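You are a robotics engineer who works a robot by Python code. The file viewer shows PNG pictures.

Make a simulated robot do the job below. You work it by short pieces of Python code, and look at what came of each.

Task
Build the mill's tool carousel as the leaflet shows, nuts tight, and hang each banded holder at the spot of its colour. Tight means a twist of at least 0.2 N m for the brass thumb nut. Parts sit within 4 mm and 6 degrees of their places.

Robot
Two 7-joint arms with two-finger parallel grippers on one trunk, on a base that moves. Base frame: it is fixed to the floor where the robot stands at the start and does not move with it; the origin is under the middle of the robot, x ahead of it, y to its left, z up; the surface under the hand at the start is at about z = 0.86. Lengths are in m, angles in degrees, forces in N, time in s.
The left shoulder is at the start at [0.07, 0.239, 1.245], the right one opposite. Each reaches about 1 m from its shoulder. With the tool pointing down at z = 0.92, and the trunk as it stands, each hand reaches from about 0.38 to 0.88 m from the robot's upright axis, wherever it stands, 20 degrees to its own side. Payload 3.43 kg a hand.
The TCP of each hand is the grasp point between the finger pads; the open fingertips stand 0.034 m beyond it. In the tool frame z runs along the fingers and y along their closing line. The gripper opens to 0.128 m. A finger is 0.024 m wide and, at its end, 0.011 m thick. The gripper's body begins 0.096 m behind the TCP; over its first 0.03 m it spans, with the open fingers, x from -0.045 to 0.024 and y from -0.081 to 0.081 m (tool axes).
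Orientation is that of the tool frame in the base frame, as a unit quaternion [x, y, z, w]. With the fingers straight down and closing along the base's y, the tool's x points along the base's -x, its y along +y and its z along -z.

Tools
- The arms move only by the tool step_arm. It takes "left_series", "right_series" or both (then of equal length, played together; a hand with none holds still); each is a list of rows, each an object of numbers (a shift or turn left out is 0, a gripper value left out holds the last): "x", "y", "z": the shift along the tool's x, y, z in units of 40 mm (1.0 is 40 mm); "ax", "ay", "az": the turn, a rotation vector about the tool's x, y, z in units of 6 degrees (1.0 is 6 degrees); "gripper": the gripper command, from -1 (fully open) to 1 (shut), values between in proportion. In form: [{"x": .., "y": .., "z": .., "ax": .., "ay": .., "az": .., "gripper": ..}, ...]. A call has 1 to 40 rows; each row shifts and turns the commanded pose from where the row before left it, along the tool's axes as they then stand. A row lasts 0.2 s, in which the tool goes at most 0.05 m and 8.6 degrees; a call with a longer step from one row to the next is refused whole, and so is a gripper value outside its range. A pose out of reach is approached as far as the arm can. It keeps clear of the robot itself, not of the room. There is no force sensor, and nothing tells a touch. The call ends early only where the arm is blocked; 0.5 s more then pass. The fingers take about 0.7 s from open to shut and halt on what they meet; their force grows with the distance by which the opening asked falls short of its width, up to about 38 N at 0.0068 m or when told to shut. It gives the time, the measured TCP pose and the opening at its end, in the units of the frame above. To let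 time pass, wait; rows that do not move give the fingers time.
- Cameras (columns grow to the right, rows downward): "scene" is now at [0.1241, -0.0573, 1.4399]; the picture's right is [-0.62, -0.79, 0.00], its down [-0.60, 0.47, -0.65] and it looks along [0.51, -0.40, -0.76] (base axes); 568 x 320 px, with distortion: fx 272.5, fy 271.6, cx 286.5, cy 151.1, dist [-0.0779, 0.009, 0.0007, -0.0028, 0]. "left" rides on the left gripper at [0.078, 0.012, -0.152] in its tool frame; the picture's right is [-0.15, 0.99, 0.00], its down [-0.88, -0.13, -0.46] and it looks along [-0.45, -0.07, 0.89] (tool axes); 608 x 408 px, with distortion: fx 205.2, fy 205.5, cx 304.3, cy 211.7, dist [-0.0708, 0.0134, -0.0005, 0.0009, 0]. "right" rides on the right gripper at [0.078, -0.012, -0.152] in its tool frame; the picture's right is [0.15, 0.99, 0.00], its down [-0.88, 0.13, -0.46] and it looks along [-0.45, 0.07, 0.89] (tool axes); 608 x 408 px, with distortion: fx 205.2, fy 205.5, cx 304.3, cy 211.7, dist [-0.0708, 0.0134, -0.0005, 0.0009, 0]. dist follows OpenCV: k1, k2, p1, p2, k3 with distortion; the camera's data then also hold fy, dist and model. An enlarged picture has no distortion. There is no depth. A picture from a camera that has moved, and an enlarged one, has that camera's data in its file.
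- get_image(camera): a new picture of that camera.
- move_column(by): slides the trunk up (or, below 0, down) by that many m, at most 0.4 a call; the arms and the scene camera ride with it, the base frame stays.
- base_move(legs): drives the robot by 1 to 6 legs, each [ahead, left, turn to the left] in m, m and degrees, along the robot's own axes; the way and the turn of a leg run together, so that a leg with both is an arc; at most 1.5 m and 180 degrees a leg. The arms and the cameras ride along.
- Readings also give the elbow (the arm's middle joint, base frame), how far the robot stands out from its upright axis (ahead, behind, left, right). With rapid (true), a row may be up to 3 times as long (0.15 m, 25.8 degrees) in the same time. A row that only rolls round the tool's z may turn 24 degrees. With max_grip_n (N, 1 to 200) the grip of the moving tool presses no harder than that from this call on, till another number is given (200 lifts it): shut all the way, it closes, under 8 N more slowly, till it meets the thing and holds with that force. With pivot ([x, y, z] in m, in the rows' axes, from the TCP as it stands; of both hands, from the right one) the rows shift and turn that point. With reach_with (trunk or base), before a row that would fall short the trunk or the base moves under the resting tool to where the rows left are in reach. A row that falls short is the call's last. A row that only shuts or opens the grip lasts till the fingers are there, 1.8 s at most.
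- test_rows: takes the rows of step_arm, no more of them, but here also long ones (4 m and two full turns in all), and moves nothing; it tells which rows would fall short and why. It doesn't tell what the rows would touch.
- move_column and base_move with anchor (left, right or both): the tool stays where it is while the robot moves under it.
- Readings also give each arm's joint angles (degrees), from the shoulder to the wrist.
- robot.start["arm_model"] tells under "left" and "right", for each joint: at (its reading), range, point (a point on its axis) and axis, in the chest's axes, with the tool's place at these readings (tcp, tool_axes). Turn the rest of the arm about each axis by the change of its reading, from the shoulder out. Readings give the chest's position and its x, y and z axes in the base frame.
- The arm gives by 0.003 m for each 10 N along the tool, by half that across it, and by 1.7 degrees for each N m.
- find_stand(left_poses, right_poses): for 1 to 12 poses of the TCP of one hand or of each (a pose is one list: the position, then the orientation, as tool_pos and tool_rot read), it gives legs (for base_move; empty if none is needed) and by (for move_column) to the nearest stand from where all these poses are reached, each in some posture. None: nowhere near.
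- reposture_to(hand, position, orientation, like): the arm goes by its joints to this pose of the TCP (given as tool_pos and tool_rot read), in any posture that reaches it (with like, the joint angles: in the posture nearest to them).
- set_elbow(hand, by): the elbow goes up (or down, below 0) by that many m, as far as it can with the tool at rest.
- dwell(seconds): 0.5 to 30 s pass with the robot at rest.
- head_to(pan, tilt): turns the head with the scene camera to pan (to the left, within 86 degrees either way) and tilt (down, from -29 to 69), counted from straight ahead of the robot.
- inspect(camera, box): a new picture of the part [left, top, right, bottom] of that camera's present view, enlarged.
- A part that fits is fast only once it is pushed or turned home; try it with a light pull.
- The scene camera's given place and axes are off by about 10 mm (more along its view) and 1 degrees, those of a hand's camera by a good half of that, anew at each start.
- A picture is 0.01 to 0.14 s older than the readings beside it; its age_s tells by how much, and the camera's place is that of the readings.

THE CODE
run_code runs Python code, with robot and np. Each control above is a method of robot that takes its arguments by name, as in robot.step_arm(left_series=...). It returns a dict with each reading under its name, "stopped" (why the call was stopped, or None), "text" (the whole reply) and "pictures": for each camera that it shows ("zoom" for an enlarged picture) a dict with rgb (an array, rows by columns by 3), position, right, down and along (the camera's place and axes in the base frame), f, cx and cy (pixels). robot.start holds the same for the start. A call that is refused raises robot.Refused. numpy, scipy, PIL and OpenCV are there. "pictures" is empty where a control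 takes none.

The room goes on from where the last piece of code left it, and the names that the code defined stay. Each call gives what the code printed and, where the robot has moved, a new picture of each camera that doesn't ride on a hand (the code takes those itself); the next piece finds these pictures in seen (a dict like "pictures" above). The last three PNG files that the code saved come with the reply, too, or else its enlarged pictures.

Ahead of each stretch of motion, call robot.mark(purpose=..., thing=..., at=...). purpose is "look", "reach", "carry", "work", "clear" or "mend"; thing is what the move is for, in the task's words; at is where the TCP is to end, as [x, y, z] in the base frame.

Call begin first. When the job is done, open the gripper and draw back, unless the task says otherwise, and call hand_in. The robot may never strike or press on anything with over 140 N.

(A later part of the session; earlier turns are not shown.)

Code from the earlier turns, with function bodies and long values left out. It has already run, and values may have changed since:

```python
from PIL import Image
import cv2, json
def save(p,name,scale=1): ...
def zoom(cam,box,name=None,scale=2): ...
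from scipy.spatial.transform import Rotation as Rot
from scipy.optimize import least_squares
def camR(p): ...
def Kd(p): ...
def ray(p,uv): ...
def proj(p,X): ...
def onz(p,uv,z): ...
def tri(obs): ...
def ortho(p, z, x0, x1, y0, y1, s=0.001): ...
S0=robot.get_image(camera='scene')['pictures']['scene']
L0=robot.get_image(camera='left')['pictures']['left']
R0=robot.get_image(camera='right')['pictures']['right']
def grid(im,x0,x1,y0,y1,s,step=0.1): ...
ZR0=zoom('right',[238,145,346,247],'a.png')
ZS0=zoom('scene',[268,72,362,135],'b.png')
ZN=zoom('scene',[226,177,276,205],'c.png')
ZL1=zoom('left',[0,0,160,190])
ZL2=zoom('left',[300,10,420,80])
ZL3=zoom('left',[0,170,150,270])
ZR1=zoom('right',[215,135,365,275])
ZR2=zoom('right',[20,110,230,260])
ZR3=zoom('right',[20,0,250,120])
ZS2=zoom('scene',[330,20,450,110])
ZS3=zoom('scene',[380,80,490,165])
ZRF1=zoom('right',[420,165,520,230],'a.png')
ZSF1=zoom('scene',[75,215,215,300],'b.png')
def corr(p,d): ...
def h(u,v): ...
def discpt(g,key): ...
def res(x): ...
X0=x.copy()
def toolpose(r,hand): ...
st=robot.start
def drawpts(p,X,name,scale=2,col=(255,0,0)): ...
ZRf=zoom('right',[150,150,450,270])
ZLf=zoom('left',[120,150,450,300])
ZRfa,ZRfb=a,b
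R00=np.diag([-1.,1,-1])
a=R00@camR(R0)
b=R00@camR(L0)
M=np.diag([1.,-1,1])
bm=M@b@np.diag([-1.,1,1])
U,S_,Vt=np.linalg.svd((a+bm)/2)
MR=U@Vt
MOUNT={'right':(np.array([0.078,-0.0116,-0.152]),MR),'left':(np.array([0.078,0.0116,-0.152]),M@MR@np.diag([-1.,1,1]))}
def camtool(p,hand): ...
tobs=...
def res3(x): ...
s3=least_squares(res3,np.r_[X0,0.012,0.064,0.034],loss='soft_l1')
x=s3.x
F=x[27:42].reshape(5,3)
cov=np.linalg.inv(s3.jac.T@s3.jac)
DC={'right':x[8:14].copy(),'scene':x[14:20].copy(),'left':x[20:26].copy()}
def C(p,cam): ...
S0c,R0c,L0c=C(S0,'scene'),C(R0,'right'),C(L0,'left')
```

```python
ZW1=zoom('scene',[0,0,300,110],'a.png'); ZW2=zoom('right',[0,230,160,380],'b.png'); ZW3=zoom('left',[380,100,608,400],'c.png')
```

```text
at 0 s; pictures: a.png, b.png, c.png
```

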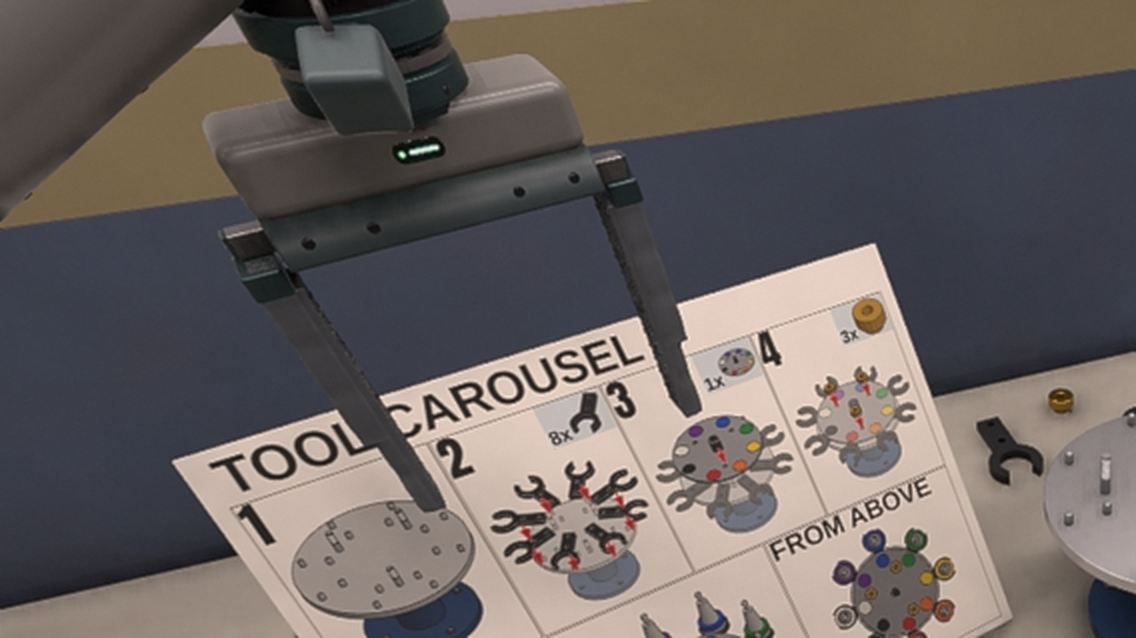

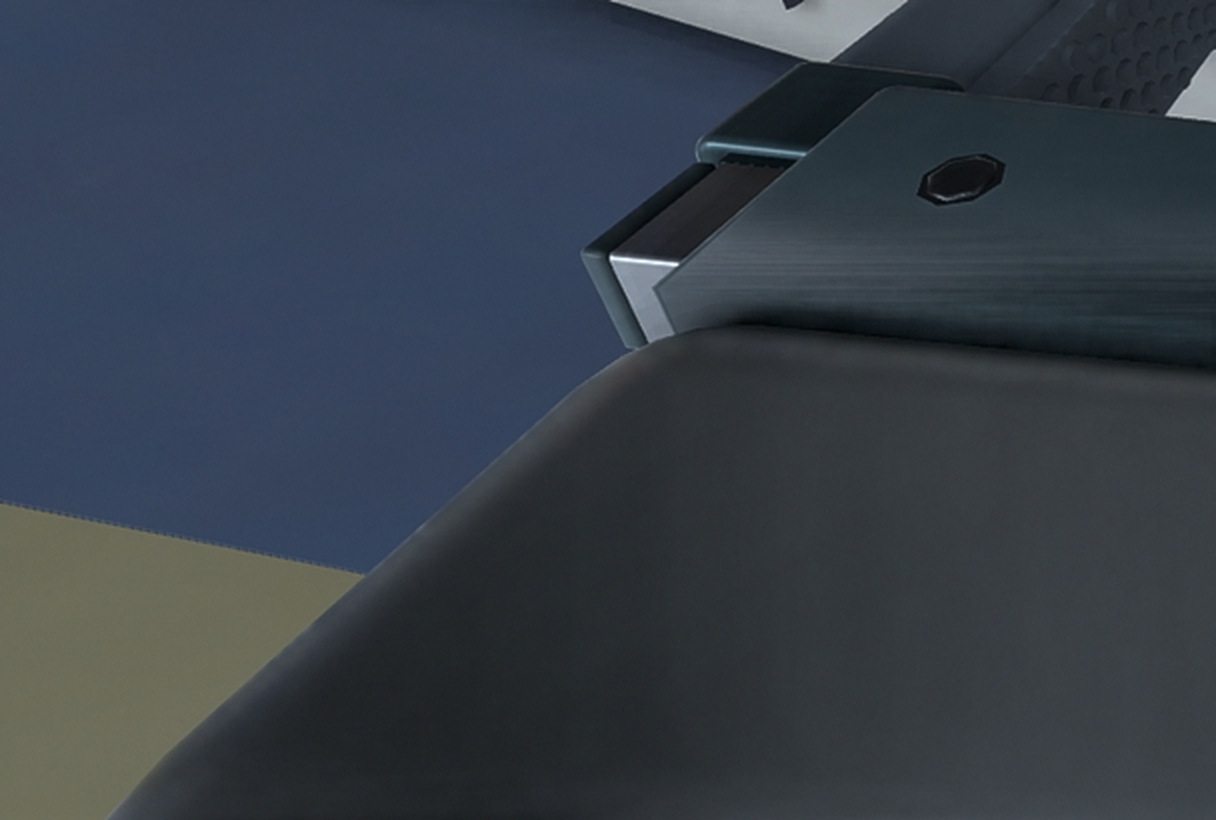

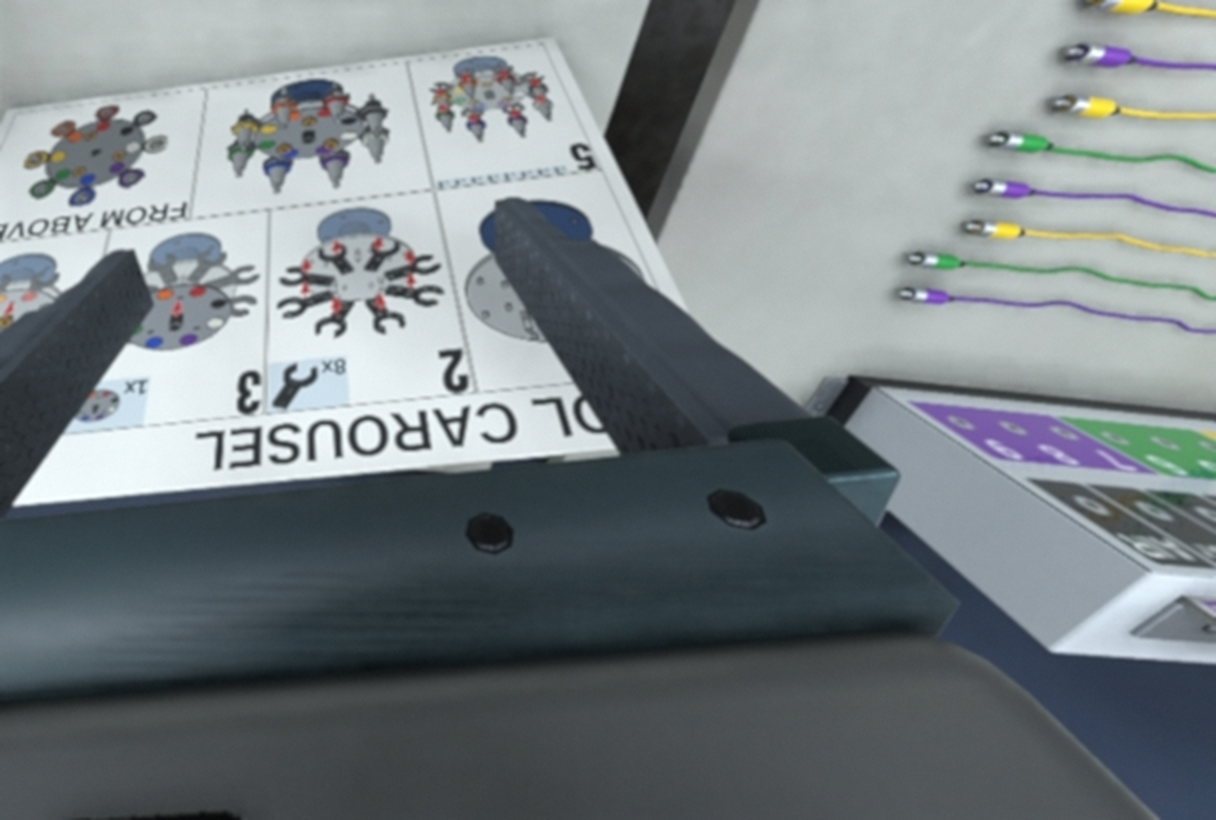

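```python
ZB=zoom('left',[310,245,410,310],'a.png')
BA=np.radians(-14.8); UV=np.array([[np.cos(BA),np.sin(BA)],[-np.sin(BA),np.cos(BA)]])
def uv(P): return np.asarray(P)[...,:2]@UV.T
def line_uz(obs):
    A=[];b=[]
    for p,px in obs:
        v=ray(p,px)[0]; du=v[:2]@UV[0]; dz=v[2]; n=np.array([-dz,du]); n/=np.linalg.norm(n)
        A.append(n); b.append(n@[p['position'][:2]@UV[0],p['position'][2]])
    return np.linalg.lstsq(np.array(A),np.array(b),rcond=None)[0]
print('wall stripe u,z',line_uz([(C(ZW1,'scene'),h(5,228)),(C(ZW1,'scene'),h(1130,70)),(C(ZW2,'right'),h(2,502)),(C(ZW2,'right'),h(362,575))]))
print(onz(C(ZW3,'left'),[h(430,470),h(520,461),h(600,457)],0.865))
# leaflet top edge (parallel to y)
def line_xz(obs):
    A=[];b=[]
    for p,px in obs:
        v=ray(p,px)[0]; n=np.array([-v[2],v[0]]); n/=np.linalg.norm(n); A.append(n); b.append(n@p['position'][[0,2]])
    return np.linalg.lstsq(np.array(A),np.array(b),rcond=None)[0]
xz=line_xz([(C(ZW1,'scene'),h(172,461)),(C(ZW1,'scene'),h(875,243)),(C(ZW3,'left'),h(20,504)),(C(ZW3,'left'),h(610,452))]); print(xz)
print(onz(C(ZW1,'scene'),[h(172,461),h(875,243)],xz[1]))
print(uv([[0.7603,-0.958],[0.8466,-0.6274],[0.445,0.18],[0.7168,-1.12]]))
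```

```text
wall stripe u,z [1.0117 1.1323]
[[ 0.9984 -0.0339  0.865 ]
 [ 0.9989  0.067   0.865 ]
 [ 1.0054  0.1558  0.865 ]]
[0.7281 1.1203]
[[ 0.7304  0.0822  1.1203]
 [ 0.7256 -0.3403  1.1203]]
[[ 0.9798 -0.732 ]
 [ 0.9788 -0.3903]
 [ 0.3843  0.2877]
 [ 0.9791 -0.8997]]
at 0 s; pictures: a.png
```

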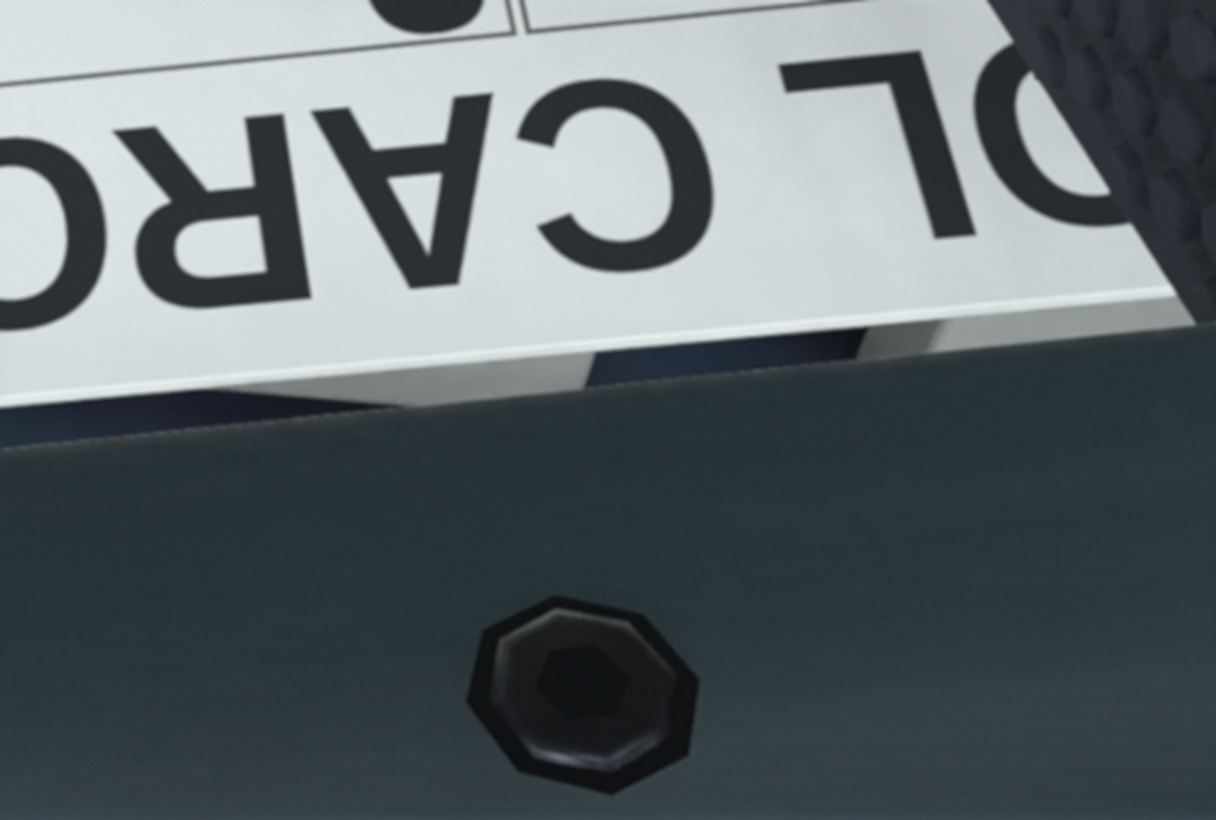

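```python
AM=robot.start['arm_model']
def fk(hand,q,chest):
    m=AM[hand]; cp,cR=chest
    R=np.eye(3); t=np.zeros(3); pts=[]; axs=[]
    for i in range(7):
        p=R@np.array(m['point'][i])+t; a=R@np.array(m['axis'][i]); a/=np.linalg.norm(a)
        pts.append(p); axs.append(a)
        Q=Rot.from_rotvec(a*np.radians(q[i]-m['at'][i])).as_matrix()
        R=Q@R; t=Q@(t-p)+p
    P=R@np.array(m['tcp'])+t; T=R@np.array(m['tool_axes']).T
    return cp+cR@P,cR@T,np.array(pts)@cR.T+cp,np.array(axs)@cR.T
def Rz(a): return Rot.from_euler('z',a,degrees=True).as_matrix()
def down(psi): return Rz(psi)@R00
def yaw(R): return np.degrees(np.arctan2(-R[1,0],-R[0,0]))
def chest_of(r): return np.array(r['chest position']),np.array(r['chest axes']).T
def ik(hand,P,R,chest,q0,elz=None,w=0.02):
    rg=np.array(AM[hand]['range'],float)
    def f(q):
        p,T,pts,_=fk(hand,q,chest)
        r=[(p-P)*1000,Rot.from_matrix(T@R.T).as_rotvec()*300,(q-q0)*w*0.1]
        if elz is not None: r.append([(pts[3][2]-elz)*10])
        return np.concatenate(r)
    s=least_squares(f,np.clip(q0,rg[:,0]+.1,rg[:,1]-.1),bounds=(rg[:,0],rg[:,1]))
    return s.x,np.linalg.norm(s.fun[:6])
st=robot.start; ch=chest_of(st)
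for hand in('left','right'):
    p,T,pts,_=fk(hand,st[hand+'_joint angles'],ch); print(p,pts[3],yaw(T))
# shelf
for z in (0.2,0.3,0.4,0.5): print(z,uv(onz(S0c,[(177.5,303),(418,193)],z)))
def stand(x,y,hd,dz): return np.array([x,y,1.2441+dz]),Rz(hd)
chB=stand(-0.028,-0.30,15,0.1)
q0=np.array(st['right_joint angles'])
def slot(k,r=0.08): a=np.radians(30.2+45*k); return np.array([0.4994+r*np.cos(a),-0.448+r*np.sin(a)])
tests=[('F2',(0.316,-0.683,0.896),-78),('F4',(0.725,-0.649,0.896),-74),('F3',(0.787,-0.467,0.896),-12.5),('F5',(0.709,-0.812,0.896),-126),('F6',(0.65,-0.92,0.896),-185),('F1',(0.483,0.057,0.896),-114.6),('F1',(0.483,0.057,0.896),65),('cover',(0.27,-0.879,0.92),-60),('hold',(0.54,-0.926,1.1),-60),('hold',(0.52,-0.705,1.15),-60)]
tests+=[('slot%d'%k,(*slot(k),1.05),-100) for k in range(8)]+[('ring%d'%k,(*slot(k,0.128),1.17),-100) for k in (3,4)]
for n,P,psi in tests:
    q,e=ik('right',np.array(P),down(psi),chB,np.r_[q0[:6],0],elz=1.36)
    _,_,pts,_=fk('right',q,chB); d=pts[5]-pts[3]
    print(n,psi,q.round(0),round(e,1),pts[3].round(2),'forearm',np.degrees(np.arctan2(d[1],d[0])).round())
```

```text
[ 0.6194 -0.086   1.1529] [0.4982 0.2049 1.2653] 0.12446273110835798
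[ 0.3974 -0.4358  1.2099] [ 0.1881 -0.6514  1.2903] -0.04292456132815875
0.2 [[ 0.5065  0.2888]
 [ 0.5459 -0.9846]]
0.3 [[ 0.4752  0.2635]
 [ 0.5114 -0.9065]]
0.4 [[ 0.4439  0.2381]
 [ 0.4769 -0.8284]]
0.5 [[ 0.4126  0.2127]
 [ 0.4424 -0.7503]]
F2 -78 [  19.   94.  -72.  137. -132.   54.  -29.] 0.0 [ 0.22 -0.92  1.35] forearm 68.0
F4 -74 [  96.   45. -147.   66.  -57.   46.  -86.] 0.0 [ 0.48 -0.71  1.35] forearm 14.0
F3 -12.5 [  91.   23. -147.   49.  -44.   51. -144.] 0.0 [ 0.52 -0.56  1.32] forearm 19.0
F5 -126 [  92.   55. -147.   53.  -48.   50.  -57.] 0.0 [ 0.44 -0.77  1.33] forearm -8.0
F6 -185 [  92.   64. -147.   51.  -47.   51.  -10.] 0.0 [ 0.39 -0.83  1.33] forearm -20.0
F1 -114.6 [  86.  -23. -131.   51.  -65.   58.   17.] 0.0 [ 0.42 -0.23  1.3 ] forearm 77.0
F1 65 [  86.  -23. -131.   51.  -65.   58. -162.] 0.0 [ 0.42 -0.23  1.3 ] forearm 77.0
cover -60 [  81.  121. -121.  120. -107.   54. -102.] 0.0 [ 0.01 -0.93  1.36] forearm 11.0
hold -60 [  70.   95.  -74.   86.  -88.   86. -114.] 0.0 [ 0.2  -0.93  1.36] forearm 0.0
hold -60 [ 109.   88. -103.  116.  -87.   95.  -77.] 0.0 [ 0.25 -0.91  1.36] forearm 38.0
slot0 -100 [  94.   49. -105.  112.  -92.   78.   -2.] 0.0 [ 0.47 -0.72  1.36] forearm 73.0
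slot1 -100 [  94.   45. -105.  119.  -94.   78.    9.] 0.0 [ 0.48 -0.7   1.36] forearm 84.0
slot2 -100 [  94.   46. -106.  130.  -96.   78.   19.] 0.0 [ 0.48 -0.71  1.36] forearm 93.0
slot3 -100 [  95.   54. -108.  139.  -99.   78.   20.] 0.0 [ 0.45 -0.76  1.36] forearm 95.0
slot4 -100 [  96.   64. -110.  139.  -99.   78.   10.] 0.0 [ 0.4  -0.82  1.36] forearm 84.0
slot5 -100 [  97.   69. -110.  131.  -97.   78.   -3.] 0.0 [ 0.37 -0.84  1.36] forearm 72.0
slot6 -100 [  96.   64. -108.  120.  -94.   78.   -9.] 0.0 [ 0.4  -0.82  1.36] forearm 65.0
slot7 -100 [  95.   56. -106.  112.  -92.   78.   -9.] 0.0 [ 0.44 -0.77  1.36] forearm 66.0
ring3 -100 [ 89.  51. -75. 144. -78.  99.  29.] 7.5 [ 0.46 -0.74  1.35] forearm 104.0
ring4 -100 [ 83.  69. -68. 144. -77. 101.  11.] 9.8 [ 0.37 -0.84  1.34] forearm 85.0
at 0 s; pictures: none, as the robot has not moved
```

```python
from scipy.ndimage import map_coordinates, gaussian_filter, gaussian_filter1d
def gray(p,mode='lum'):
    a=np.asarray(p['rgb']).astype(float)
    if mode=='lum': g=a.mean(2)
    elif mode=='blue': g=a[...,2]
    elif mode=='min': g=a.min(2)
    elif mode=='sat': g=255-(a.max(2)-a.min(2))
    elif mode=='yel': g=255-(a[...,0]-a[...,2])
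    return gaussian_filter(g,0.7)
def edges(p,g,X,T,N,sign,half,thr=4):
    u=proj(p,X); t=proj(p,X+T*1e-4)-u; t/=np.linalg.norm(t,axis=1,keepdims=True)+1e-12
    n=np.c_[-t[:,1],t[:,0]]; o=proj(p,X+N*1e-4)-u
    n*=np.where((n*o).sum(1)<0,-1,1)[:,None]
    s=np.arange(-half-1,half+1.01,0.25); prof=0
    for k in(-1,0,1):
        q=u[:,None]+n[:,None]*s[None,:,None]+k*t[:,None]
        prof=prof+map_coordinates(g,[q[...,1],q[...,0]],order=1,mode='nearest')/3
    d=gaussian_filter1d(prof,2,axis=1,order=1)*4
    sg=np.broadcast_to(sign,(len(X),))[:,None]
    d=np.where(sg==0,np.abs(d),d*sg)
    i=d[:,4:-4].argmax(1)+4; k=np.arange(len(X)); a,b,c=d[k,i-1],d[k,i],d[k,i+1]
    off=s[i]+0.25*np.clip((a-c)/(2*(a-2*b+c)-1e-9),-1,1)
    H,W=g.shape
    ok=(b>thr)&(i>4)&(i<len(s)-5)&(u[:,0]>half+2)&(u[:,0]<W-half-3)&(u[:,1]>half+2)&(u[:,1]<H-half-3)
    return u+n*off[:,None],n,ok,b
# ---- occlusion by the own hand (boxes in the tool frame)
def hidden(cam,X,boxes):
    hid=np.zeros(len(X),bool)
    for P,R,lo,hi in boxes:
        o=(cam-P)@R; d=(X-cam)@R
        with np.errstate(divide='ignore',invalid='ignore'):
            t1=(lo-o)/d; t2=(hi-o)/d
        tn=np.minimum(t1,t2).max(1); tf=np.maximum(t1,t2).min(1)
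        hid|=(tn<tf)&(tf>0)&(tn<1.0)
    return hid
def handboxes(P,R,w,m=0.0012):
    B=[(P,R,np.array([-0.045,-0.085,-0.14]),np.array([0.0255,0.085,-0.094]))]
    for s in(-1,1):
        for th,z0,z1 in((0.012,-0.01,0.0345),(0.018,-0.1,0.006)):
            y=sorted([s*(w/2-m),s*(w/2+th+m)]); B.append((P,R,np.array([-0.012-m,y[0],z0]),np.array([0.012+m,y[1],z1+m])))
    return B
FS=np.array([0.040,0.012,0.036,0.0273,0.0165,0.008,0.0038,0.030]) # tail, halfwidth, ring centre, Ro, Ri, thick, hole r, pitch
def fork2d(S):
    P=[];N=[]
    for s in(-1,1):
        for x in np.linspace(-S[0]+0.0015,0.008,24): P.append((x,s*S[1])); N.append((0,s))
        for a in np.radians(np.linspace(50,148,28)): P.append((S[2]+S[3]*np.cos(a),s*S[3]*np.sin(a))); N.append((np.cos(a),s*np.sin(a)))
    for y in np.linspace(-0.0105,0.0105,14): P.append((-S[0],y)); N.append((-1,0))
    for a in np.radians(np.linspace(56,304,40)): P.append((S[2]+S[4]*np.cos(a),S[4]*np.sin(a))); N.append((-np.cos(a),-np.sin(a)))
    return np.array(P),np.array(N,float)
def infork(S,Q,m=0):
    r=np.hypot(Q[...,0]-S[2],Q[...,1]); a=np.abs(np.degrees(np.arctan2(Q[...,1],Q[...,0]-S[2])))
    return ((r<S[3]+m)&(r>S[4]-m)&(a>34))|((Q[...,0]>-S[0]-m)&(Q[...,0]<0.015)&(np.abs(Q[...,1])<S[1]+m))
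def fork_model(S,cam,holes=False):
    # origin: ring-side hole on the top face, x toward the ring; cam in these axes
    P,N=fork2d(S); d=cam[:2]-P; face=(d*N).sum(1)>0
    e=d/cam[2]*S[5]
    ok=np.ones(len(P),bool)
    for f in(0.5,1.0,1.3): ok&=~(face&infork(S,P+e*f+N*0.0005))
    ok&=~(~face&infork(S,P-e*1.2+N*0.0008))
    def build(S):
        P,N=fork2d(S); X=np.c_[P,np.where(face,-S[5],0)][ok]
        if holes:
            a=np.arange(0,360,20)*np.pi/180; c=np.c_[np.cos(a),np.sin(a),0*a]
            X=np.vstack([X,c*S[6],c*S[6]-[S[7],0,0]])
        return X
    N3=np.c_[N,0*N[:,0]][ok]
    if holes:
        a=np.arange(0,360,20)*np.pi/180; c=np.c_[np.cos(a),np.sin(a),0*a]; N3=np.vstack([N3,c,c])
    return build,np.c_[-N3[:,1],N3[:,0],N3[:,2]],N3,np.ones(len(N3))
DS=np.array([0.092,0.062,0.058,0.104,0.0035,0.004,0.011,0.035]) # ro, ri, rs, R, pin r, stud r, pin h, stud h
def disc_model(S,cam,skip=(),rim=True):
    # origin: centre of the top face, x toward slot 0
    items=[(k,j) for k in range(8) if k not in skip for j in(0,1)]+[(0.5,2),(3.5,2),(6.5,2)]
    rows=[];T=[];N=[]
    for k,j in items:
        a=k*np.pi/4; c=S[j]*np.array([np.cos(a),np.sin(a)]); d=cam[:2]-c; b=np.arctan2(d[1],d[0])
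        for t in np.radians(np.linspace(-85,85,9)):
            n=np.array([np.cos(b+t),np.sin(b+t),0]); rows.append((a,j,*n[:2],0)); N.append(n); T.append([-n[1],n[0],0])
        for t in(-np.pi/2,np.pi/2):
            for z in((0.002,0.004,0.006) if j<2 else(0.002,0.005,0.008,0.011,0.014)):
                n=np.array([np.cos(b+t),np.sin(b+t),0]); rows.append((a,j,*n[:2],z)); N.append(n); T.append([0,0,1.])
    sign=[1]*len(rows)
    if rim:
        for a in np.radians(np.arange(0,360,3)):
            n=np.array([np.cos(a),np.sin(a),0])
            if (cam[:2]-S[3]*n[:2])@n[:2]<-0.01: rows.append((a,3,0,0,0)); N.append(n); T.append([-n[1],n[0],0]); sign.append(-1)
    A=np.array(rows); j=A[:,1].astype(int)
    def build(S):
        r=S[j]; rp=np.where(j==2,S[5],S[4])
        return np.c_[r*np.cos(A[:,0])+rp*A[:,2],r*np.sin(A[:,0])+rp*A[:,3],A[:,4]]
    return build,np.array(T,float),np.array(N),np.array(sign)
def pose6(x): return np.asarray(x[:3]),Rot.from_rotvec([x[4],x[5],0]).as_matrix()@Rot.from_rotvec([0,0,x[3]]).as_matrix()
def efit(pics,model,S,x0,sig,Ssig=None,halves=(0.004,0.002,0.001,0.0007),boxes=(),mask=None,mode='lum',thr=4,name=None,**kw):
    # x: x,y,z,yaw,tiltx,tilty ; sig: prior widths ; halves in m
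    x0=np.array(x0,float); x=x0.copy(); S0_=np.array(S,float); S=S0_.copy(); gs=[gray(p,mode) for p in pics]; sig=np.array(sig,float)
    for hm in halves:
        P,R=pose6(x); M=[]
        for p,g in zip(pics,gs):
            build,T,N,sg=model(S,(p['position']-P)@R,**kw); X=build(S)@R.T+P
            pxm=p['f']/np.median((X-p['position'])@p['along'])
            m,n,ok,b=edges(p,g,X,T@R.T,N@R.T,sg,max(2,hm*pxm),thr)
            ok&=~hidden(p['position'],X,boxes)
            if mask is not None: ok&=mask(p,X)
            M.append((p,build,m,n,ok,pxm))
        def f(y):
            P,R=pose6(y[:6]); Sy=y[6:] if Ssig is not None else S
            r=[((proj(p,(build(Sy)@R.T+P)[ok])-m[ok])*n[ok]).sum(1)/pxm/max(hm/5,0.00012) for p,build,m,n,ok,pxm in M if ok.any()]
            r=np.concatenate(r); r=np.sign(r)*np.sqrt(np.log1p(r*r))
            pr=[(y[:6]-x0)/sig]+([(y[6:]-S0_)/Ssig] if Ssig is not None else [])
            return np.concatenate([r]+pr)
        s=least_squares(f,np.r_[x,S] if Ssig is not None else x,x_scale=1e-3)
        x=s.x[:6]; S=s.x[6:] if Ssig is not None else S
    P,R=pose6(x); out=[]; rr=[]; ims=[]
    for p,build,m,n,ok,pxm in M:
        X=build(S)@R.T+P; r=((proj(p,X)-m)*n).sum(1)/pxm; good=ok&(np.abs(r)<0.0004); rr.append(r[good])
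        out.append((p,build(S)[good],m[good],n[good],pxm))
        if name:
            im=cv2.resize(np.asarray(p['rgb']),None,fx=2,fy=2,interpolation=cv2.INTER_CUBIC)
            for u,gd,o in zip(proj(p,X),good,ok):
                if abs(u).max()<5000: cv2.circle(im,tuple(((u+0.5)*32-8).astype(int)),20,(0,255,0) if gd else (255,0,0) if o else (0,120,255),-1,cv2.LINE_AA,4)
            ims.append(im)
    if name: Image.fromarray(ims[0] if len(ims)==1 else np.hstack([cv2.resize(i,(int(i.shape[1]*600/i.shape[0]),600),interpolation=cv2.INTER_AREA) for i in ims])).save(name)
    rr=np.concatenate(rr); sd=np.sqrt(np.diag(np.linalg.pinv(s.jac.T@s.jac)))
    return dict(x=x,S=S,n=len(rr),rms=np.sqrt((rr**2).mean()) if len(rr) else 1,sd=sd,pts=out)
def show(f,t=''): print(t,'pos',f['x'][:3],'yaw/tilt',np.degrees(f['x'][3:]).round(2),'n',f['n'],'rms mm %.3f'%(f['rms']*1e3),'sd',(f['sd'][:6]*1e3).round(2))
f=efit([C(ZL2,'left'),C(ZRF1,'right'),C(ZSF1,'scene')],fork_model,FS,[0.4781,0.0463,0.868,np.radians(-114.6),0,0],[.01,.01,.0001,.1,1e-4,1e-4],Ssig=0.002,name='a.png',holes=True,halves=(0.002,0.001,0.0007),thr=2); show(f); print(f['S']*1e3)
for p in (C(ZL2,'left'),C(ZRF1,'right'),C(ZSF1,'scene'),):
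    f=efit([p],fork_model,FS,[0.4781,0.0463,0.868,np.radians(-114.6),0,0],[.01,.01,.0001,.1,1e-4,1e-4],Ssig=0.002,holes=True,halves=(0.002,0.001,0.0007),thr=2); show(f); print(f['S']*1e3)
f=efit([C(ZR0,'right')],disc_model,DS,[0.4994,-0.448,0.986,np.radians(30.2),0,0],[.01,.01,.01,.1,1e-2,1e-2],Ssig=np.array([1e-5]+[.002]*7),name='b.png'); show(f); print(f['S']*1e3)
f=efit([C(ZS0,'scene')],disc_model,DS,[0.4994,-0.448,0.986,np.radians(30.2),0,0],[.01,.01,.01,.1,1e-2,1e-2],Ssig=np.array([1e-5]+[.002]*7),name='c.png',rim=False); show(f); print(f['S']*1e3)
```

```text
pos [0.4782 0.0464 0.8679] yaw/tilt [-114.52    0.     -0.  ] n 551 rms mm 0.082 sd [0.02 0.03 0.03 0.27 0.1  0.1 ]
[39.8429 11.9755 35.9648 26.8556 16.4991  9.788   3.7841 29.9294]
 pos [0.4782 0.0462 0.868 ] yaw/tilt [-114.47   -0.      0.  ] n 189 rms mm 0.051 sd [0.04 0.05 0.1  0.39 0.1  0.1 ]
[39.9407 12.0412 35.9395 26.9318 16.4337  9.2011  3.8862 29.9747]
 pos [0.4782 0.0463 0.868 ] yaw/tilt [-114.57   -0.     -0.  ] n 176 rms mm 0.041 sd [0.04 0.11 0.1  0.46 0.1  0.1 ]
[39.8225 12.0262 36.0012 26.8584 16.4372  9.7697  3.7952 29.9046]
 pos [0.4781 0.0463 0.868 ] yaw/tilt [-114.55    0.      0.  ] n 186 rms mm 0.059 sd [0.08 0.05 0.1  0.53 0.1  0.1 ]
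[39.8085 11.9386 35.8737 26.7926 16.4858  9.7589  3.7077 29.9305]
 pos [ 0.5    -0.448   0.9873] yaw/tilt [30.24  0.01  0.07] n 368 rms mm 0.079 sd [0.04 0.01 0.1  0.17 0.52 0.69]
[ 92.      62.0056  58.0223 103.1709   3.4513   3.9704  11.      35.    ]
 pos [ 0.5003 -0.4489  0.9869] yaw/tilt [30.18 -0.07 -0.04] n 283 rms mm 0.066 sd [0.11 0.11 0.13 0.21 0.41 0.4 ]
[ 92.      62.0124  57.9858 104.       3.4556   3.9773  11.      35.    ]
at 0 s; pictures: b.png, c.png
```

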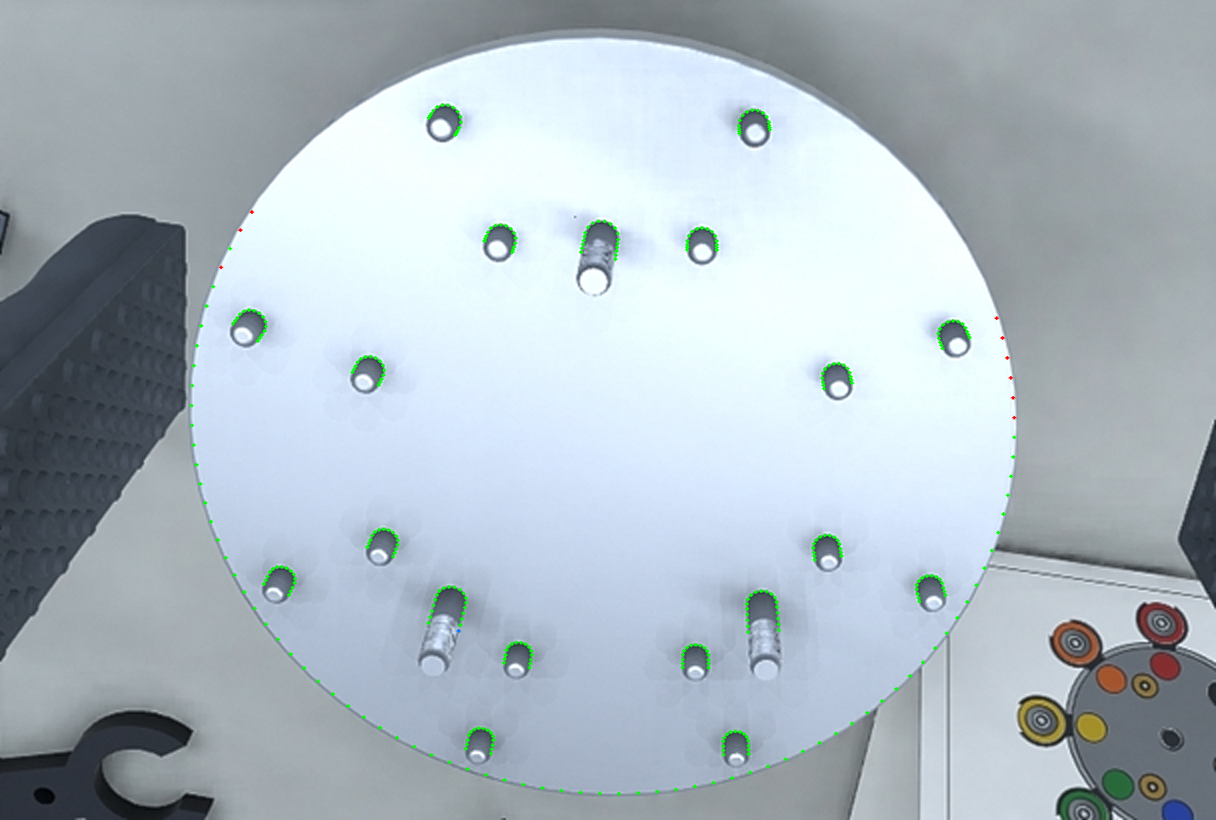

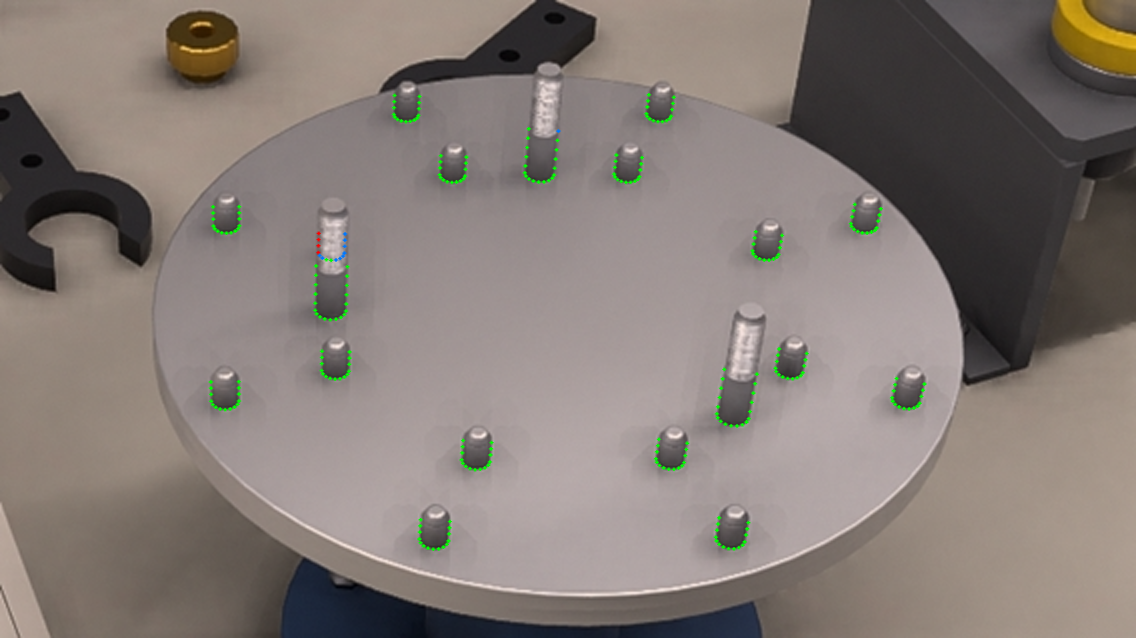

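```python
FS=np.array([0.040,0.012,0.036,0.0269,0.0165,0.0098,0.0038,0.030]); DS=np.array([0.092,0.062,0.058,0.1032,0.00346,0.00397,0.010,0.034])
LAST={'r':robot.start}; GW={'left':0.128,'right':0.128}
def grab(cam): return robot.get_image(camera=cam)['pictures'][cam]
def now(hand):
    return camtool(grab(hand),hand)
def gcmd(w): return float(np.clip(1-2*w/0.128,-1,1))
def build_path(P0,R0_,w0,wps,vmax=0.045,amax=8.0,blend=0.04,n=None):
    # wps: dict(p, psi (continuous, deg), w, v (m per row), b (blend), tilt (rotvec in the tool frame, deg))
    psi0=yaw(R0_); t0=np.degrees(Rot.from_matrix(down(psi0).T@R0_).as_rotvec())
    K=[np.r_[P0,psi0,t0,w0]]; V=[];B=[0]
    for wp in wps:
        k=K[-1].copy()
        if 'p' in wp: k[:3]=wp['p']
        if 'dp' in wp: k[:3]+=wp['dp']
        if 'psi' in wp: k[3]=wp['psi']
        if 'dpsi' in wp: k[3]+=wp['dpsi']
        if 'tilt' in wp: k[4:7]=wp['tilt']
        if 'w' in wp: k[7]=wp['w']
        K.append(k); V.append(wp.get('v',vmax)); B.append(wp.get('b',blend))
    pts=[K[0]]; vv=[]
    for i in range(1,len(K)):
        a,b=K[i-1],K[i]; L=np.linalg.norm(b[:3]-a[:3])
        if i<len(K)-1 and B[i]>0:
            c=K[i+1]; L2=np.linalg.norm(c[:3]-b[:3])
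            f1=min(0.5,B[i]/max(L,1e-6)); f2=min(0.5,B[i]/max(L2,1e-6)); s=b+(a-b)*f1; e=b+(c-b)*f2
            for t in np.linspace(0,1,41)[1:]: pts.append(pts[-1]+(s-pts[-1])/(41-round(t*40))); vv.append(V[i-1])
            for t in np.linspace(0,1,31)[1:]: pts.append((1-t)**2*s+2*t*(1-t)*b+t*t*e); vv.append(V[i-1]*(1-t)+V[i]*t)
        else:
            s=pts[-1]
            for t in np.linspace(0,1,41)[1:]: pts.append(s+(b-s)*t); vv.append(V[i-1])
    pts=np.array(pts); d=np.diff(pts,axis=0)
    dt=np.maximum.reduce([np.linalg.norm(d[:,:3],axis=1)/np.array(vv),np.sqrt(d[:,3]**2+(d[:,4:7]**2).sum(1))/amax,np.abs(d[:,7])/0.035])+1e-9
    cum=np.r_[0,np.cumsum(dt)]; Tt=cum[-1]
    m=n or 1
    while True:
        i=np.arange(m); prof=np.minimum(1,np.minimum(i+1,m-i)*0.4)
        if n or prof.sum()>=Tt: break
        m+=1
    ts=np.cumsum(prof)/prof.sum()*Tt
    return np.array([[np.interp(t,cum,pts[:,j]) for j in range(8)] for t in ts])
def to_rows(P0,R0_,path,w0):
    rows=[]; P,R=P0,R0_
    for k in path:
        R2=down(k[3])@Rot.from_rotvec(np.radians(k[4:7])).as_matrix()
        d=R.T@(k[:3]-P)/0.04; a=np.degrees(Rot.from_matrix(R.T@R2).as_rotvec())/6
        row=dict(x=d[0],y=d[1],z=d[2],ax=a[0],ay=a[1],az=a[2])
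        if abs(k[7]-w0)>1e-6 or (rows and 'gripper' in rows[-1]): row['gripper']=gcmd(k[7])
        rows.append({a:float(b) for a,b in row.items()}); P,R=k[:3],R2
    return rows
def rep(r,hand='right'):
    LAST['r']=r; P,R=now(hand)
    print('t',r['clock'],'stop',r['stopped'],hand,P,'psi %.2f'%yaw(R),'tilt',np.degrees(Rot.from_matrix(down(yaw(R)).T@R).as_rotvec())[:2].round(2),'read',r[hand+'_tool_pos'],'w',r[hand+'_gripper_width'],'q',r[hand+'_joint angles'],'elb',r[hand+'_elbow'])
def plan(hand,wps,**kw):
    P,R=now(hand); path=build_path(P,R,GW[hand],wps,**kw); return to_rows(P,R,path,GW[hand]),path
def go(wps,hand='right',test=False,extra=None,**kw):
    rows,path=plan(hand,wps,**kw)
    if test:
        print(len(rows),'rows:',robot.test_rows(**{hand+'_series':rows[:40]})['text']); return
    assert len(rows)<=40,len(rows)
    r=robot.step_arm(**{hand+'_series':rows},**(extra or {})); GW[hand]=path[-1][7]; rep(r,hand)
    if r['stopped']: print(r['text'])
    return r
def near(psi,hand='right',dpsi=None):
    c=yaw(now(hand)[1]); return c+((psi-c+180)%360-180)
robot.mark(purpose='reach',thing='fork',at=[0.44,-0.66,1.29])
r=robot.move_column(by=0.08); rep(r)
r=robot.base_move(legs=[[-0.005,-0.30,10]]); print(r['text']); rep(r)
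```

```text
t 1.5 stop None right [ 0.4006 -0.436   1.2863] psi -0.00 tilt [-0.17  0.16] read [0.4004, -0.436, 1.287] w 0.128 q [106.6, 77.2, -72.8, 123.2, -67.1, 115.2, -128.3] elb [0.1867, -0.6508, 1.3687]
clock: 4.2
left_tool_pos: [0.6499, -0.2809, 1.2303]
left_tool_rot: [-0.087, 0.996, 0.002, -0.001]
left_gripper_width: 0.1281
left_joint angles: [91.1, -0.3, -67.5, 74.0, 84.5, -111.9, 73.5]
left_elbow: [0.4744, -0.0137, 1.3454]
right_tool_pos: [0.4917, -0.6629, 1.2874]
right_tool_rot: [-0.085, 0.996, 0.002, -0.002]
right_gripper_width: 0.128
right_joint angles: [106.6, 77.2, -72.7, 123.1, -67.0, 115.2, -128.3]
right_elbow: [0.3168, -0.9109, 1.3674]
trunk travel left (down, up): [-0.805, 0.135]
robot x, y, heading: [0.0214, -0.3011, 9.8]
stands out: [0.673, 0.299, 0.303, 0.732]
chest position: [0.0257, -0.3043, 1.3238]
chest axes: [[0.985, 0.1725, -0.0037], [-0.1725, 0.985, 0.0032], [0.0042, -0.0025, 1.0]]
head pan, tilt: [-38.2, 49.3]
t 4.2 stop None right [ 0.4917 -0.6638  1.2868] psi 9.86 tilt [-0.18  0.16] read [0.4917, -0.6629, 1.2874] w 0.128 q [106.6, 77.2, -72.7, 123.1, -67.0, 115.2, -128.3] elb [0.3168, -0.9109, 1.3674]
at 4 s; pictures: scene
```

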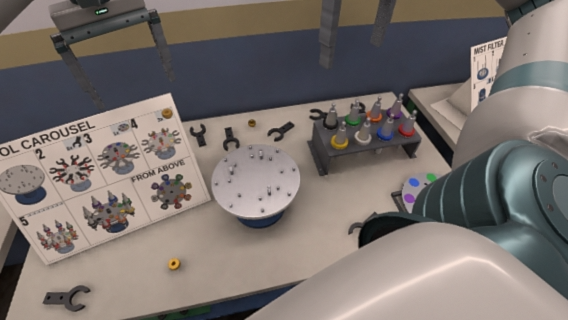

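```python
S1=grab('scene'); R1=grab('right'); L1=grab('left')
save(R1,'a.png',2); save(L1,'b.png',2); ZS4=zoom('scene',[170,85,340,180],'c.png')
```

```text
at 4 s; pictures: a.png, b.png, c.png
```

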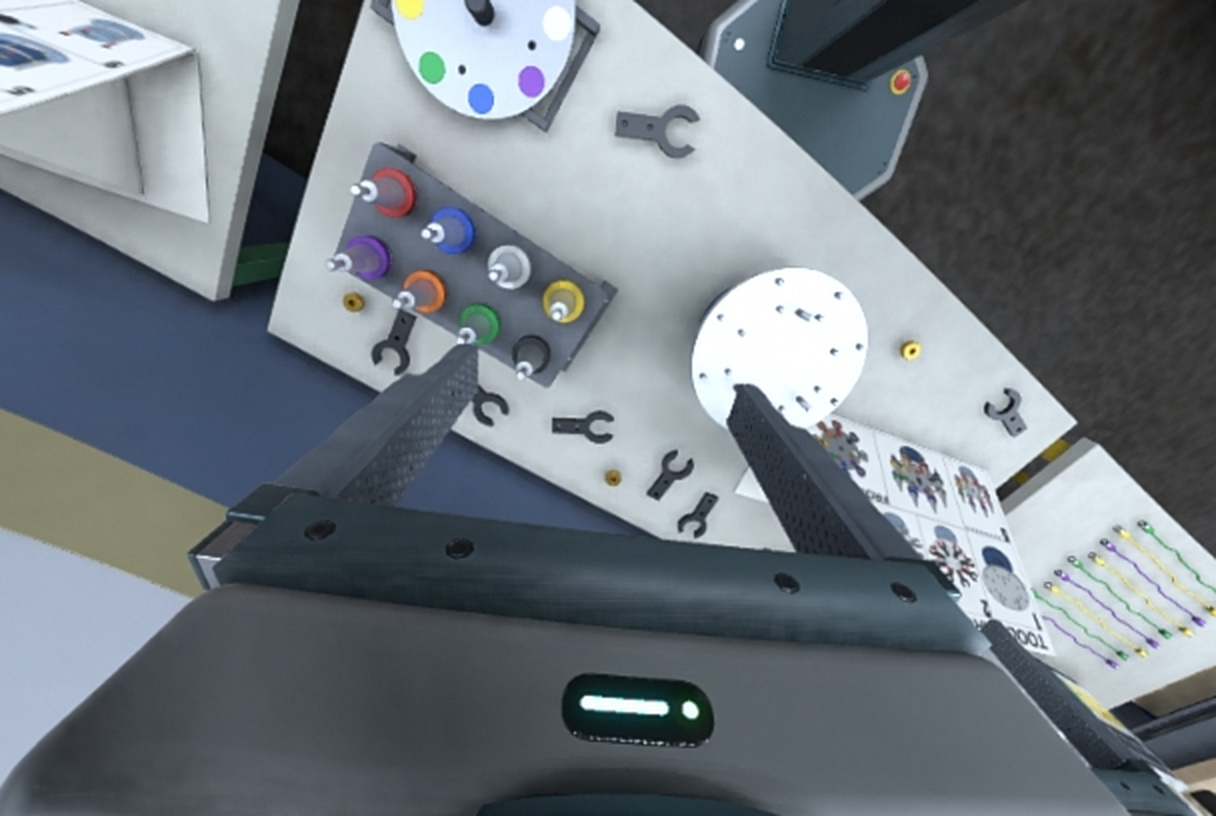

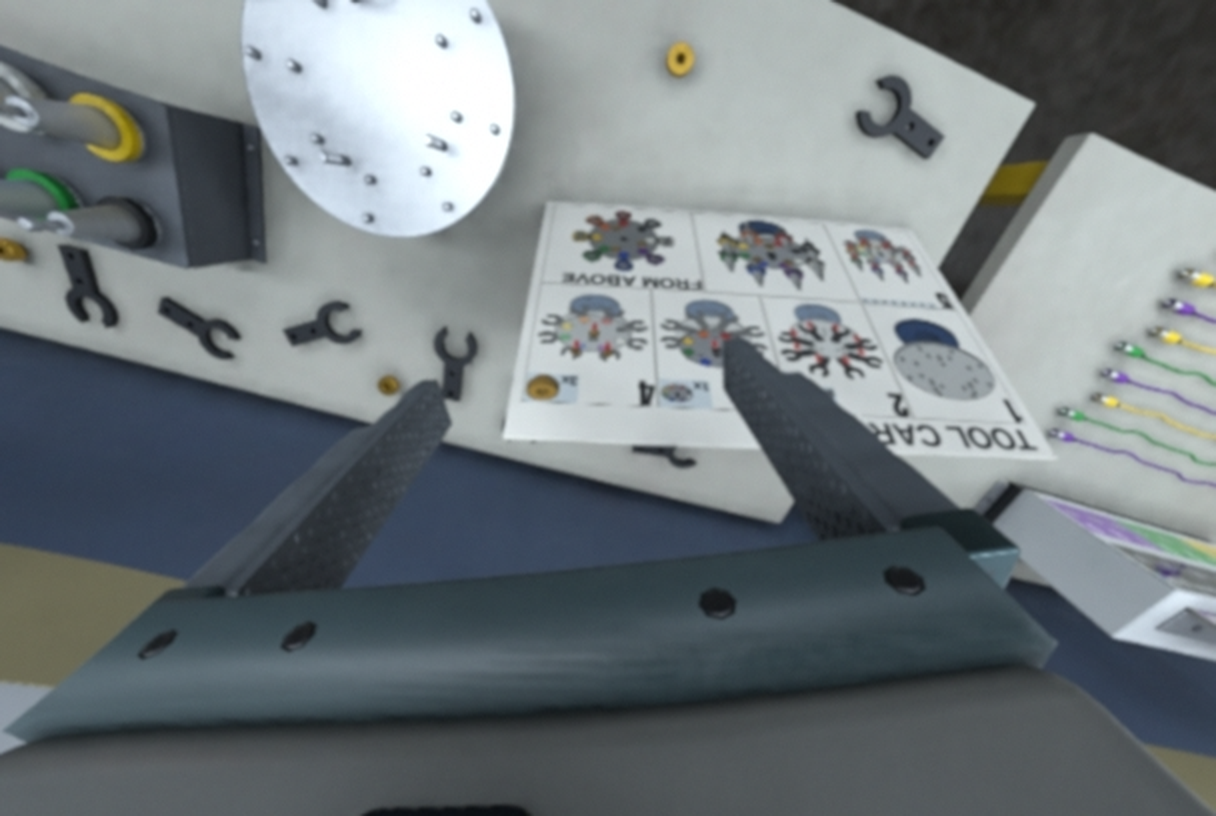

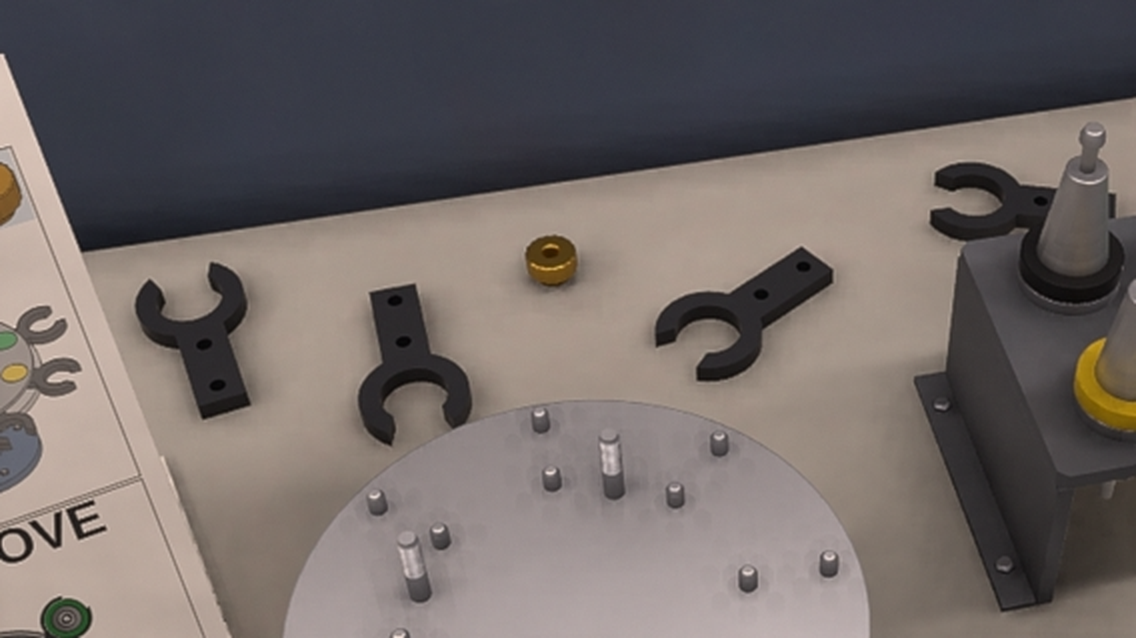

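```python
def zbox(cam,X,p=None,pad=6):
    p=p or C(grab(cam),cam); u=proj(p,X); lo=u.min(0)-pad; hi=u.max(0)+pad
    H,W=p['rgb'].shape[:2]; c=(lo+hi)/2; s=np.maximum(hi-lo,[W/6,H/6]); 
    lo=np.maximum(0,c-s/2); hi=np.minimum([W,H],c+s/2)
    return zoom(cam,[np.floor(lo[0]),np.floor(lo[1]),np.ceil(hi[0]),np.ceil(hi[1])])
def circ(c,r,n=24): a=np.linspace(0,2*np.pi,n,endpoint=False); return np.asarray(c)+np.c_[r*np.cos(a),r*np.sin(a),0*a]
def forkX(x): P,R=pose6(x); return np.c_[fork2d(FS)[0],np.zeros(len(fork2d(FS)[0]))]@R.T+P
R1c,L1c,S1c=C(R1,'right'),C(L1,'left'),C(S1,'scene')
print('F7',onz(C(ZS4,'scene'),[h(204,344),h(218,384)],0.868))
print('nut2',onz(C(ZS4,'scene'),h(551,250),0.8745),onz(R1c,h(613,478),0.8745))
print('nut3',onz(R1c,h(352,302),0.8745))
ZF6=zoom('right',[160,135,260,202],'a.png'); ZF8=zoom('left',[285,195,385,262],'b.png')
Image.fromarray(grid(ortho(C(ZF8,'left'),0.868,0.8,0.98,-0.3,-0.05,0.0003),0.8,0.98,-0.3,-0.05,0.0003,0.02)).save('c.png')
DISC=np.array([0.5,-0.448,0.987,np.radians(30.22),0,0])
VIEWS=[('right',ZR0,'disc'),('scene',ZS0,'disc'),('left',ZL1,'disc')]
for cam in('right','left','scene'):
    z=zbox(cam,circ(DISC[:3],0.106)); VIEWS.append((cam,z,'disc'))
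    bx=handboxes(*camtool(z,cam),0.128) if cam!='scene' else ()
    f=efit([C(z,cam)],disc_model,DS,DISC,[.01,.01,.01,.1,1e-2,1e-2],boxes=bx,rim=False); show(f,cam)
```

```text
F7 [[ 0.8186 -0.3764  0.868 ]
 [ 0.7891 -0.3748  0.868 ]]
nut2 [[ 0.7951 -0.5532  0.8745]] [[ 0.7888 -0.5543  0.8745]]
nut3 [[ 0.6277 -0.9914  0.8745]]
right pos [ 0.4983 -0.4483  0.9883] yaw/tilt [30.2  -0.2  -0.07] n 223 rms mm 0.065 sd [0.02 0.06 0.12 0.22 0.77 0.88]
left pos [ 0.4998 -0.4478  0.9883] yaw/tilt [30.36  0.27 -0.2 ] n 241 rms mm 0.107 sd [0.02 0.04 0.1  0.24 0.77 0.83]
scene pos [ 0.5004 -0.4487  0.9868] yaw/tilt [30.18 -0.03 -0.  ] n 294 rms mm 0.070 sd [0.07 0.02 0.11 0.2  0.57 0.58]
at 4 s; pictures: a.png, b.png, c.png
```

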